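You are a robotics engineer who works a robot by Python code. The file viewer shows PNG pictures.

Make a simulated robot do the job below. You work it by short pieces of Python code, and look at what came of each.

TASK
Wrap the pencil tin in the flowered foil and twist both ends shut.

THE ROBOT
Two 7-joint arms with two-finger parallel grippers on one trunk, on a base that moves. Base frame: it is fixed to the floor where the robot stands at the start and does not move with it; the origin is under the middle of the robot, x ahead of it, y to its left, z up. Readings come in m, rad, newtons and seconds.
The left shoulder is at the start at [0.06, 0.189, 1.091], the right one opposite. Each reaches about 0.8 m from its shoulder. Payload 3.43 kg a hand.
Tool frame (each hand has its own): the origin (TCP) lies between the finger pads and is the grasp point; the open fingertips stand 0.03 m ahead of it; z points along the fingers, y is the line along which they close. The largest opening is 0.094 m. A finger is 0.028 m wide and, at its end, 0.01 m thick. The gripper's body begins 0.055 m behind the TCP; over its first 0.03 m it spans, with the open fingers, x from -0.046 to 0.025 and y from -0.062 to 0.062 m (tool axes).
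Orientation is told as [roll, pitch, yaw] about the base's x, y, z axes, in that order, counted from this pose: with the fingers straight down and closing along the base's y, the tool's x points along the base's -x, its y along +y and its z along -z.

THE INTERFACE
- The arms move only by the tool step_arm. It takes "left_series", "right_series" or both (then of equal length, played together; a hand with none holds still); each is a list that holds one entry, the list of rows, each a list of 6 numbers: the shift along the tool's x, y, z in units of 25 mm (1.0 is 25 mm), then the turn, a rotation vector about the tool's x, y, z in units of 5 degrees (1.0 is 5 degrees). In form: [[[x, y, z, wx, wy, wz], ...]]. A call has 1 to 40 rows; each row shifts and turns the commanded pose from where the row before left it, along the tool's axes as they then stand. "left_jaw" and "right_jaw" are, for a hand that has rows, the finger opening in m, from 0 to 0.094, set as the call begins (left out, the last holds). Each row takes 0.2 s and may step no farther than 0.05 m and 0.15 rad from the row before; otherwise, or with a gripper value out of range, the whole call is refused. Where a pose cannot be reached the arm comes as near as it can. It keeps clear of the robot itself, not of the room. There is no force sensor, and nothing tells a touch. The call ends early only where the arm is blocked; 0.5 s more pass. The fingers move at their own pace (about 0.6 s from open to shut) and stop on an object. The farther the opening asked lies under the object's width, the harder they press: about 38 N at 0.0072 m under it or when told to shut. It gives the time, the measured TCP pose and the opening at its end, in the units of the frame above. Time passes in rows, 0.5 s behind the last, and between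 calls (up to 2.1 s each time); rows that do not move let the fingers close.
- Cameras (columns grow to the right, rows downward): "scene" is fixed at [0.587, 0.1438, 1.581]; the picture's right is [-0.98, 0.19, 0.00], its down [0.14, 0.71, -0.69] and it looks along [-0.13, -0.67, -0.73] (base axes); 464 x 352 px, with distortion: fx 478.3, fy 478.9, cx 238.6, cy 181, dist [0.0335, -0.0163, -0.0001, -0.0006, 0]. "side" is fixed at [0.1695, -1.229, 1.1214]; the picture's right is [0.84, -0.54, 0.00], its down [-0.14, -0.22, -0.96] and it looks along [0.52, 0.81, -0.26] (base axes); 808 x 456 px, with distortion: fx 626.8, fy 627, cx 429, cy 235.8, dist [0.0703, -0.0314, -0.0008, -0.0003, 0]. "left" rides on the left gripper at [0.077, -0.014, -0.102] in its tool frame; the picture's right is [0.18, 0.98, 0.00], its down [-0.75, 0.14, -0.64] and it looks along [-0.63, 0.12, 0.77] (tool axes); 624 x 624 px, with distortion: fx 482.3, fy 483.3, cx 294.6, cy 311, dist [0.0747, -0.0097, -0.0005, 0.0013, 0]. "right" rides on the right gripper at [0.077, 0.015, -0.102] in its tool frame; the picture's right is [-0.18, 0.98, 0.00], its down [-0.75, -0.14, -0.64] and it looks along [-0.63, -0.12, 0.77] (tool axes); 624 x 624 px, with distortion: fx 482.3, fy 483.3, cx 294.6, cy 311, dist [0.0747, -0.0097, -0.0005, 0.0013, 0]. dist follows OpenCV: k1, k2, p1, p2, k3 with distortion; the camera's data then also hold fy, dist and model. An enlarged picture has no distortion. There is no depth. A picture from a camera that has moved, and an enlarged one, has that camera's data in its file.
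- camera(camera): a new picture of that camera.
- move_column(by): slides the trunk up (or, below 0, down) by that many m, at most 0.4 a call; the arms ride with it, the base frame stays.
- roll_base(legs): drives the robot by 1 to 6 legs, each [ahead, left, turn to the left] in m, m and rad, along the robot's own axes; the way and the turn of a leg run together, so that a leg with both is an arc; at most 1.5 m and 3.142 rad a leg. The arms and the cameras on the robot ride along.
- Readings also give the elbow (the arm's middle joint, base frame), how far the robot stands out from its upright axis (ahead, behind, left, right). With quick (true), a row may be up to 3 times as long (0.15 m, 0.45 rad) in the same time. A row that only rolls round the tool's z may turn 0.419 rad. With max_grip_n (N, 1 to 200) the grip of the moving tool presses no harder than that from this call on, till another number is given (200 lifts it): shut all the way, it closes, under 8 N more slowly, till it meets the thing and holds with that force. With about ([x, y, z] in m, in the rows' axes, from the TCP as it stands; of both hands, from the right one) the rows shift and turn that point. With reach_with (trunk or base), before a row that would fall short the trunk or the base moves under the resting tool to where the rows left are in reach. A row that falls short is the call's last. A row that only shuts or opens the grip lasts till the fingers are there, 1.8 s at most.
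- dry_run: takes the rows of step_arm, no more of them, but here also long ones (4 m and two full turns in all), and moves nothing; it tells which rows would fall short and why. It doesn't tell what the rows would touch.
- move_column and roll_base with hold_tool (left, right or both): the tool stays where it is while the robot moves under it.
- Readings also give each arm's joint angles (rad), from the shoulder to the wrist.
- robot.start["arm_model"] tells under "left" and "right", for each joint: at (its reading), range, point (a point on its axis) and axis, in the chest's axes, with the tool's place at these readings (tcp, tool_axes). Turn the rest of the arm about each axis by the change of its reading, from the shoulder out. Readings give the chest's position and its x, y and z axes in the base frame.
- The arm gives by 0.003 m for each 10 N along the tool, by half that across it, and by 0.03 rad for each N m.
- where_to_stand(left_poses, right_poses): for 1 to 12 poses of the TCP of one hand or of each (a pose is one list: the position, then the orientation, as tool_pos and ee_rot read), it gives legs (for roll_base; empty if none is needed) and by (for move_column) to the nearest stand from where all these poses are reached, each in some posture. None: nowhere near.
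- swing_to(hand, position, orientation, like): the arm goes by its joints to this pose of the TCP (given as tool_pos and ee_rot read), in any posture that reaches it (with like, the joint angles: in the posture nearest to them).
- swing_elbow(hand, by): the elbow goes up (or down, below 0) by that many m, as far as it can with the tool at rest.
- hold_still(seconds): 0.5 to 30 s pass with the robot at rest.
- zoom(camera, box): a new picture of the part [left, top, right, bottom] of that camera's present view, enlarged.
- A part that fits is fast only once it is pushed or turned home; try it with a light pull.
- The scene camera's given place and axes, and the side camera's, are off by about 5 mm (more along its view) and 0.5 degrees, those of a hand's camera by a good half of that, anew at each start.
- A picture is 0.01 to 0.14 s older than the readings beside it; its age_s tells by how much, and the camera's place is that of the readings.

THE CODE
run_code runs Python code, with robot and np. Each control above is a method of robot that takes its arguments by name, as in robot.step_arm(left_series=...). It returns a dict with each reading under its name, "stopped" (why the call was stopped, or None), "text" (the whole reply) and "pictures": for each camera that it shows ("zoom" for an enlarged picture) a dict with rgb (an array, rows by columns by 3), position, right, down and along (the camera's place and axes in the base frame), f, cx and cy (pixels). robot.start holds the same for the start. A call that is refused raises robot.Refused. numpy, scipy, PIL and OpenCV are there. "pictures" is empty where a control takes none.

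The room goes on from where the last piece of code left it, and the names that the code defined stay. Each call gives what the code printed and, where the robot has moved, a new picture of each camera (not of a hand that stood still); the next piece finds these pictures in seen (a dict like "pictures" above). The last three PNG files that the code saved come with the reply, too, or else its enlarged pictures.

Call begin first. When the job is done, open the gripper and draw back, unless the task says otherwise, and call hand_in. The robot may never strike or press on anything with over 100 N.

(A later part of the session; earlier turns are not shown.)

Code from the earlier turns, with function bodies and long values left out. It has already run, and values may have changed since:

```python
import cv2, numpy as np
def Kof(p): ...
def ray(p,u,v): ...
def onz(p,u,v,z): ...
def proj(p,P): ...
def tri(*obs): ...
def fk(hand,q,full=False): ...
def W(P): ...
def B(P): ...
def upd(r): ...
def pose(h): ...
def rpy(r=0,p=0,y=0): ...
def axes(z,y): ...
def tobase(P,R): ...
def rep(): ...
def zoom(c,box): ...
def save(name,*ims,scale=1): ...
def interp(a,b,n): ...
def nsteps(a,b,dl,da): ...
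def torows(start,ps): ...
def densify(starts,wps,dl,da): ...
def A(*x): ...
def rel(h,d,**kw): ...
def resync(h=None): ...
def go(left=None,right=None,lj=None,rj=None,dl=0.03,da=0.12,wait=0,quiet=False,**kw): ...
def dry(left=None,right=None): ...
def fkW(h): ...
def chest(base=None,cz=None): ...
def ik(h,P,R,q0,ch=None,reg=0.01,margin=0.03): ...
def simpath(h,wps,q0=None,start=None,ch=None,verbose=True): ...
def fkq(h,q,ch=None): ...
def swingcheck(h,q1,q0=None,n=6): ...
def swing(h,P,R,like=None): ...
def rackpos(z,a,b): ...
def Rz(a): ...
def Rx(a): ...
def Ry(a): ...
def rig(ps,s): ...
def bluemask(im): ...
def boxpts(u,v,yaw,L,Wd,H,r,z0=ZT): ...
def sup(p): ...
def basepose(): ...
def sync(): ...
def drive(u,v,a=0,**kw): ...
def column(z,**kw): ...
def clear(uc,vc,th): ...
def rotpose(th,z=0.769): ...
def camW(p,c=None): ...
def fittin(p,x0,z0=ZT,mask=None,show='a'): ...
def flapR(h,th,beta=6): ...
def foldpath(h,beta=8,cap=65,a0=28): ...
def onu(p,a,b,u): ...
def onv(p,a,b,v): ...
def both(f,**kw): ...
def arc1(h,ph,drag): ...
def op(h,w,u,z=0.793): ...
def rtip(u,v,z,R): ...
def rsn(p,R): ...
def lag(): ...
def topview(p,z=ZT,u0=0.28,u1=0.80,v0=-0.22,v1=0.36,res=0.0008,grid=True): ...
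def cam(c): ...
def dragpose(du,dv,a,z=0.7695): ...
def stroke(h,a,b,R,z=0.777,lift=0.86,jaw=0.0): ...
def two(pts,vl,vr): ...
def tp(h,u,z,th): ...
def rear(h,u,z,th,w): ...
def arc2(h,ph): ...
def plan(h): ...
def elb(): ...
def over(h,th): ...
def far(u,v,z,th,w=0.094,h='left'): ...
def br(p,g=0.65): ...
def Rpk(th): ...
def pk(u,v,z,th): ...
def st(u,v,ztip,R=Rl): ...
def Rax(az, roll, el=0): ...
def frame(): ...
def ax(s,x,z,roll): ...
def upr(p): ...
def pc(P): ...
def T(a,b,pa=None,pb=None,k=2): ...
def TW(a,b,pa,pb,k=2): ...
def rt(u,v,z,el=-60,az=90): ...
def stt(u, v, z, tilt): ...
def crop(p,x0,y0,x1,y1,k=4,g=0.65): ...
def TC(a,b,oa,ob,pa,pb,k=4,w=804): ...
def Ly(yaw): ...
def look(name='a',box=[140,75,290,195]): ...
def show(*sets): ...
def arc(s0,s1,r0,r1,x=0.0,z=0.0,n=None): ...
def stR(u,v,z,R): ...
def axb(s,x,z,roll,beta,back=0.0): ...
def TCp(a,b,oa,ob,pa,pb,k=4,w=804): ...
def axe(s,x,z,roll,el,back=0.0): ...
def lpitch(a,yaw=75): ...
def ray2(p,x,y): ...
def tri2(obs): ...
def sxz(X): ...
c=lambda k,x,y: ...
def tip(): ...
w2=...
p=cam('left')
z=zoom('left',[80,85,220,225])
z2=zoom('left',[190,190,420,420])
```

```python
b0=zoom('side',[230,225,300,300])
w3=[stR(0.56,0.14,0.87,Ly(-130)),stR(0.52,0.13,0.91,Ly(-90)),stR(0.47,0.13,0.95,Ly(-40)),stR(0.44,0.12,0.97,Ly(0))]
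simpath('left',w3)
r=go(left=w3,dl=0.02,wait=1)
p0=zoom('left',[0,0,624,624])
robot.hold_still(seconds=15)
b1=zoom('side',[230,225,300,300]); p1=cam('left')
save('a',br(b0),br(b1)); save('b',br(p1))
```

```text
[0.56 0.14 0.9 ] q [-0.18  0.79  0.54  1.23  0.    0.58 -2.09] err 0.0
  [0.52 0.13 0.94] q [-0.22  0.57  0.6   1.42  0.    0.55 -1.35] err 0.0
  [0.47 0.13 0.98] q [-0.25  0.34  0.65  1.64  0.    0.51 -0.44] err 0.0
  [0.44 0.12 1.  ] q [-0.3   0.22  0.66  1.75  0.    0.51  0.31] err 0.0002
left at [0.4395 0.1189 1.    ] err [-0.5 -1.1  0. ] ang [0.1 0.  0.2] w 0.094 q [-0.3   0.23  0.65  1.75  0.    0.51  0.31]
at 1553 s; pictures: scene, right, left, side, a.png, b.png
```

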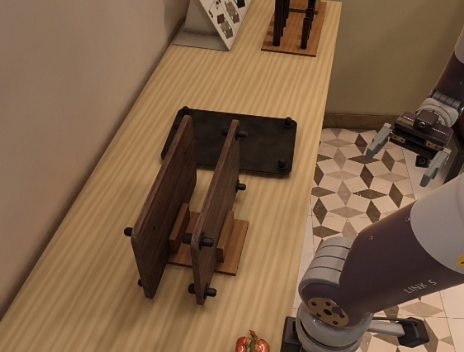

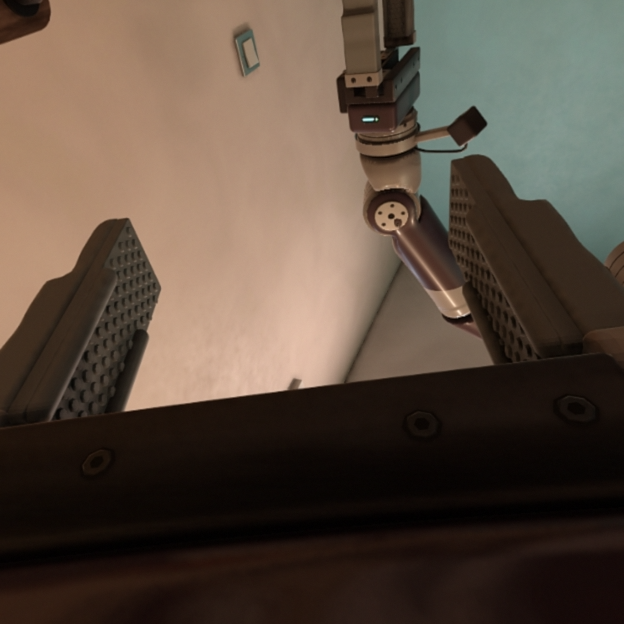

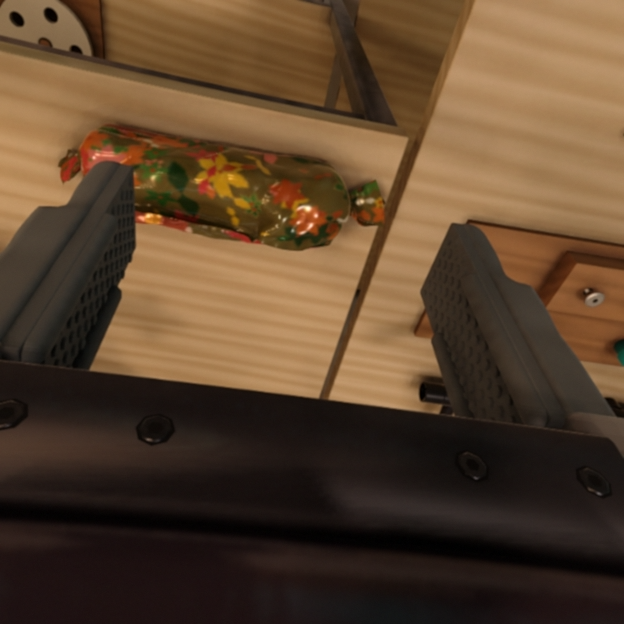

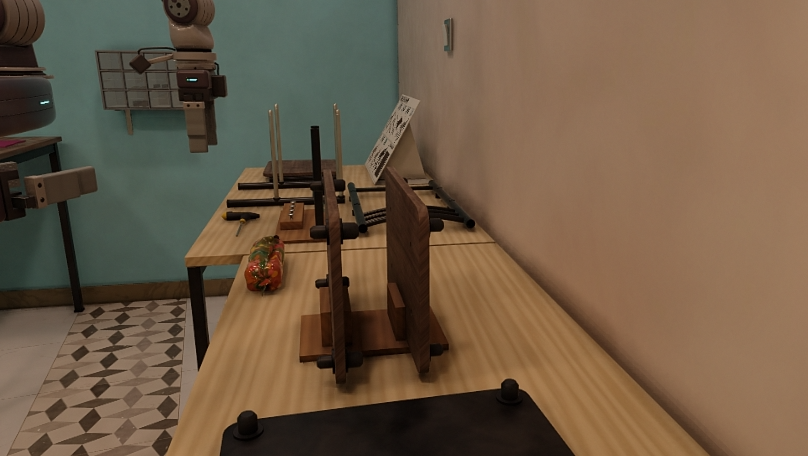

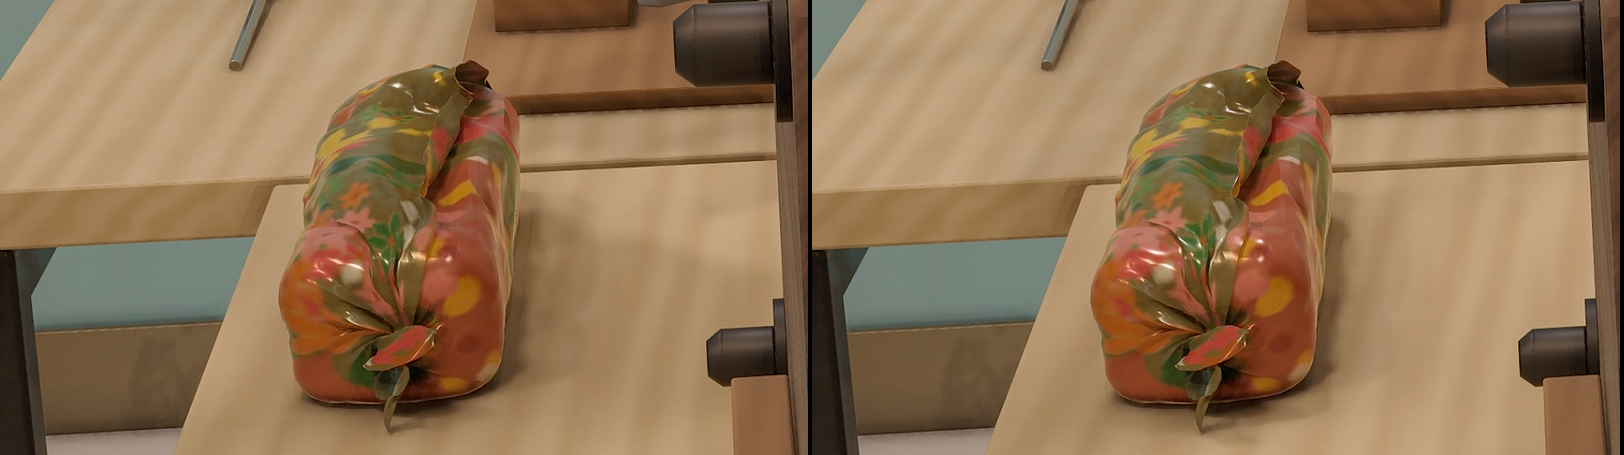

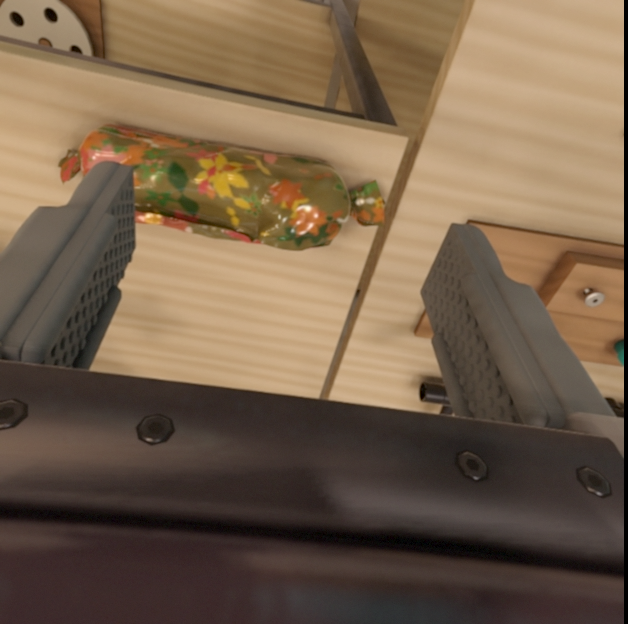

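```python
s0=robot.start['pictures']
from PIL import Image
a=np.vstack([s0['side']['rgb'],cam('side')['rgb']]); Image.fromarray(a.astype('uint8')).save('a.png')
b=np.hstack([s0['scene']['rgb'],cam('scene')['rgb']]); Image.fromarray(b.astype('uint8')).save('b.png')
save('c',br(zoom('left',[40,10,400,370])))
```

```text
at 1553 s; pictures: a.png, b.png, c.png
```

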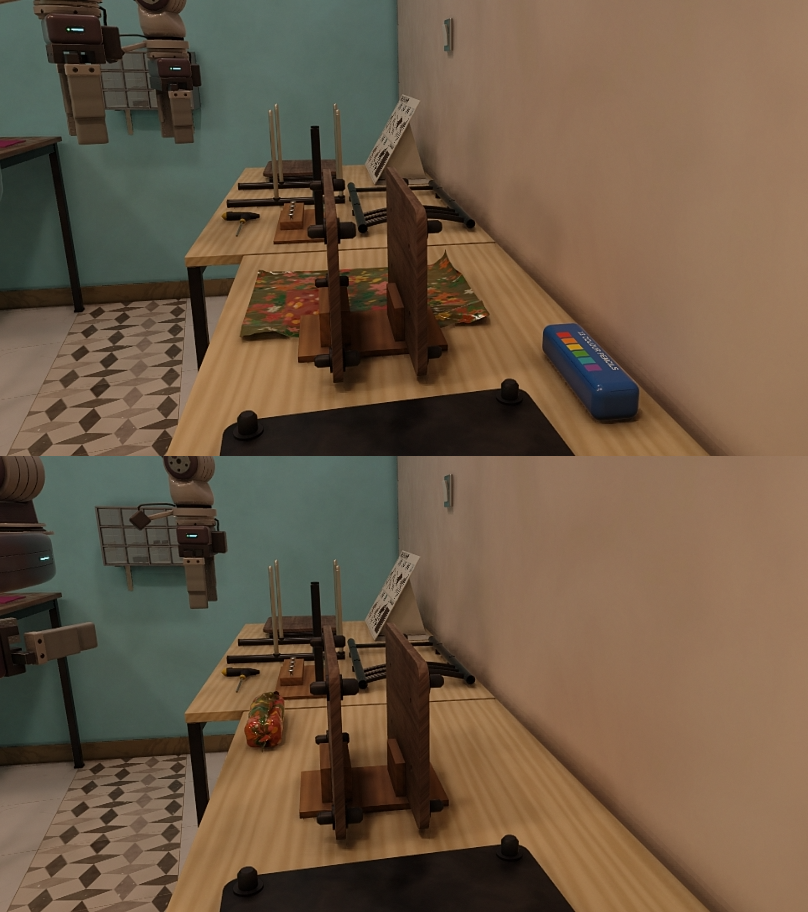

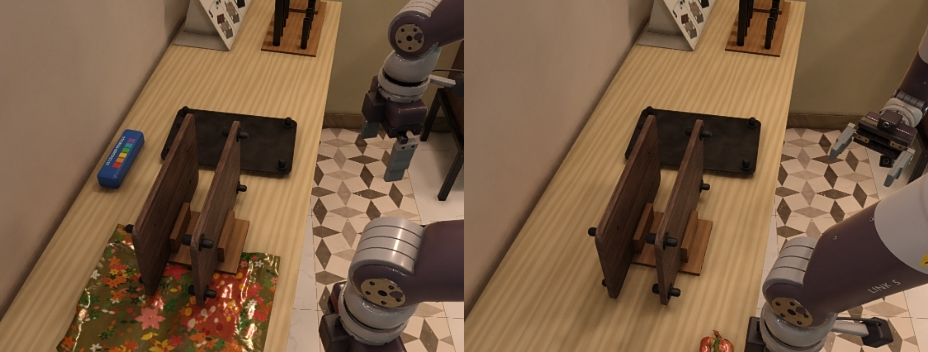

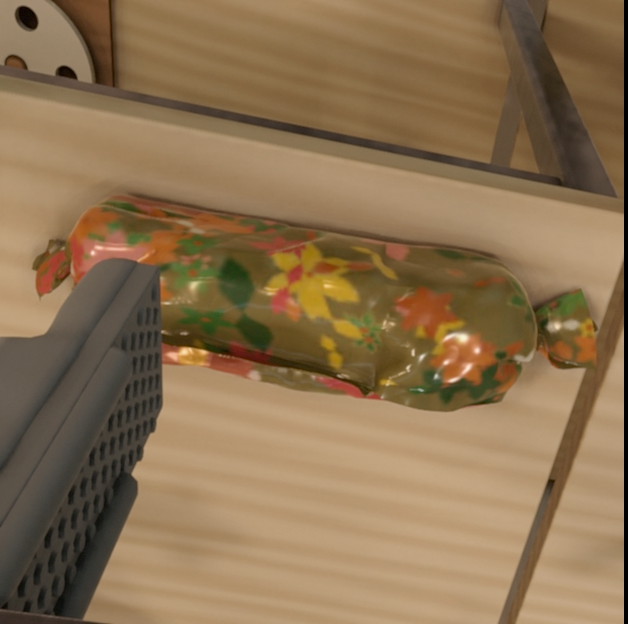

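Request:
hand_in()

```text
Handed in.
```

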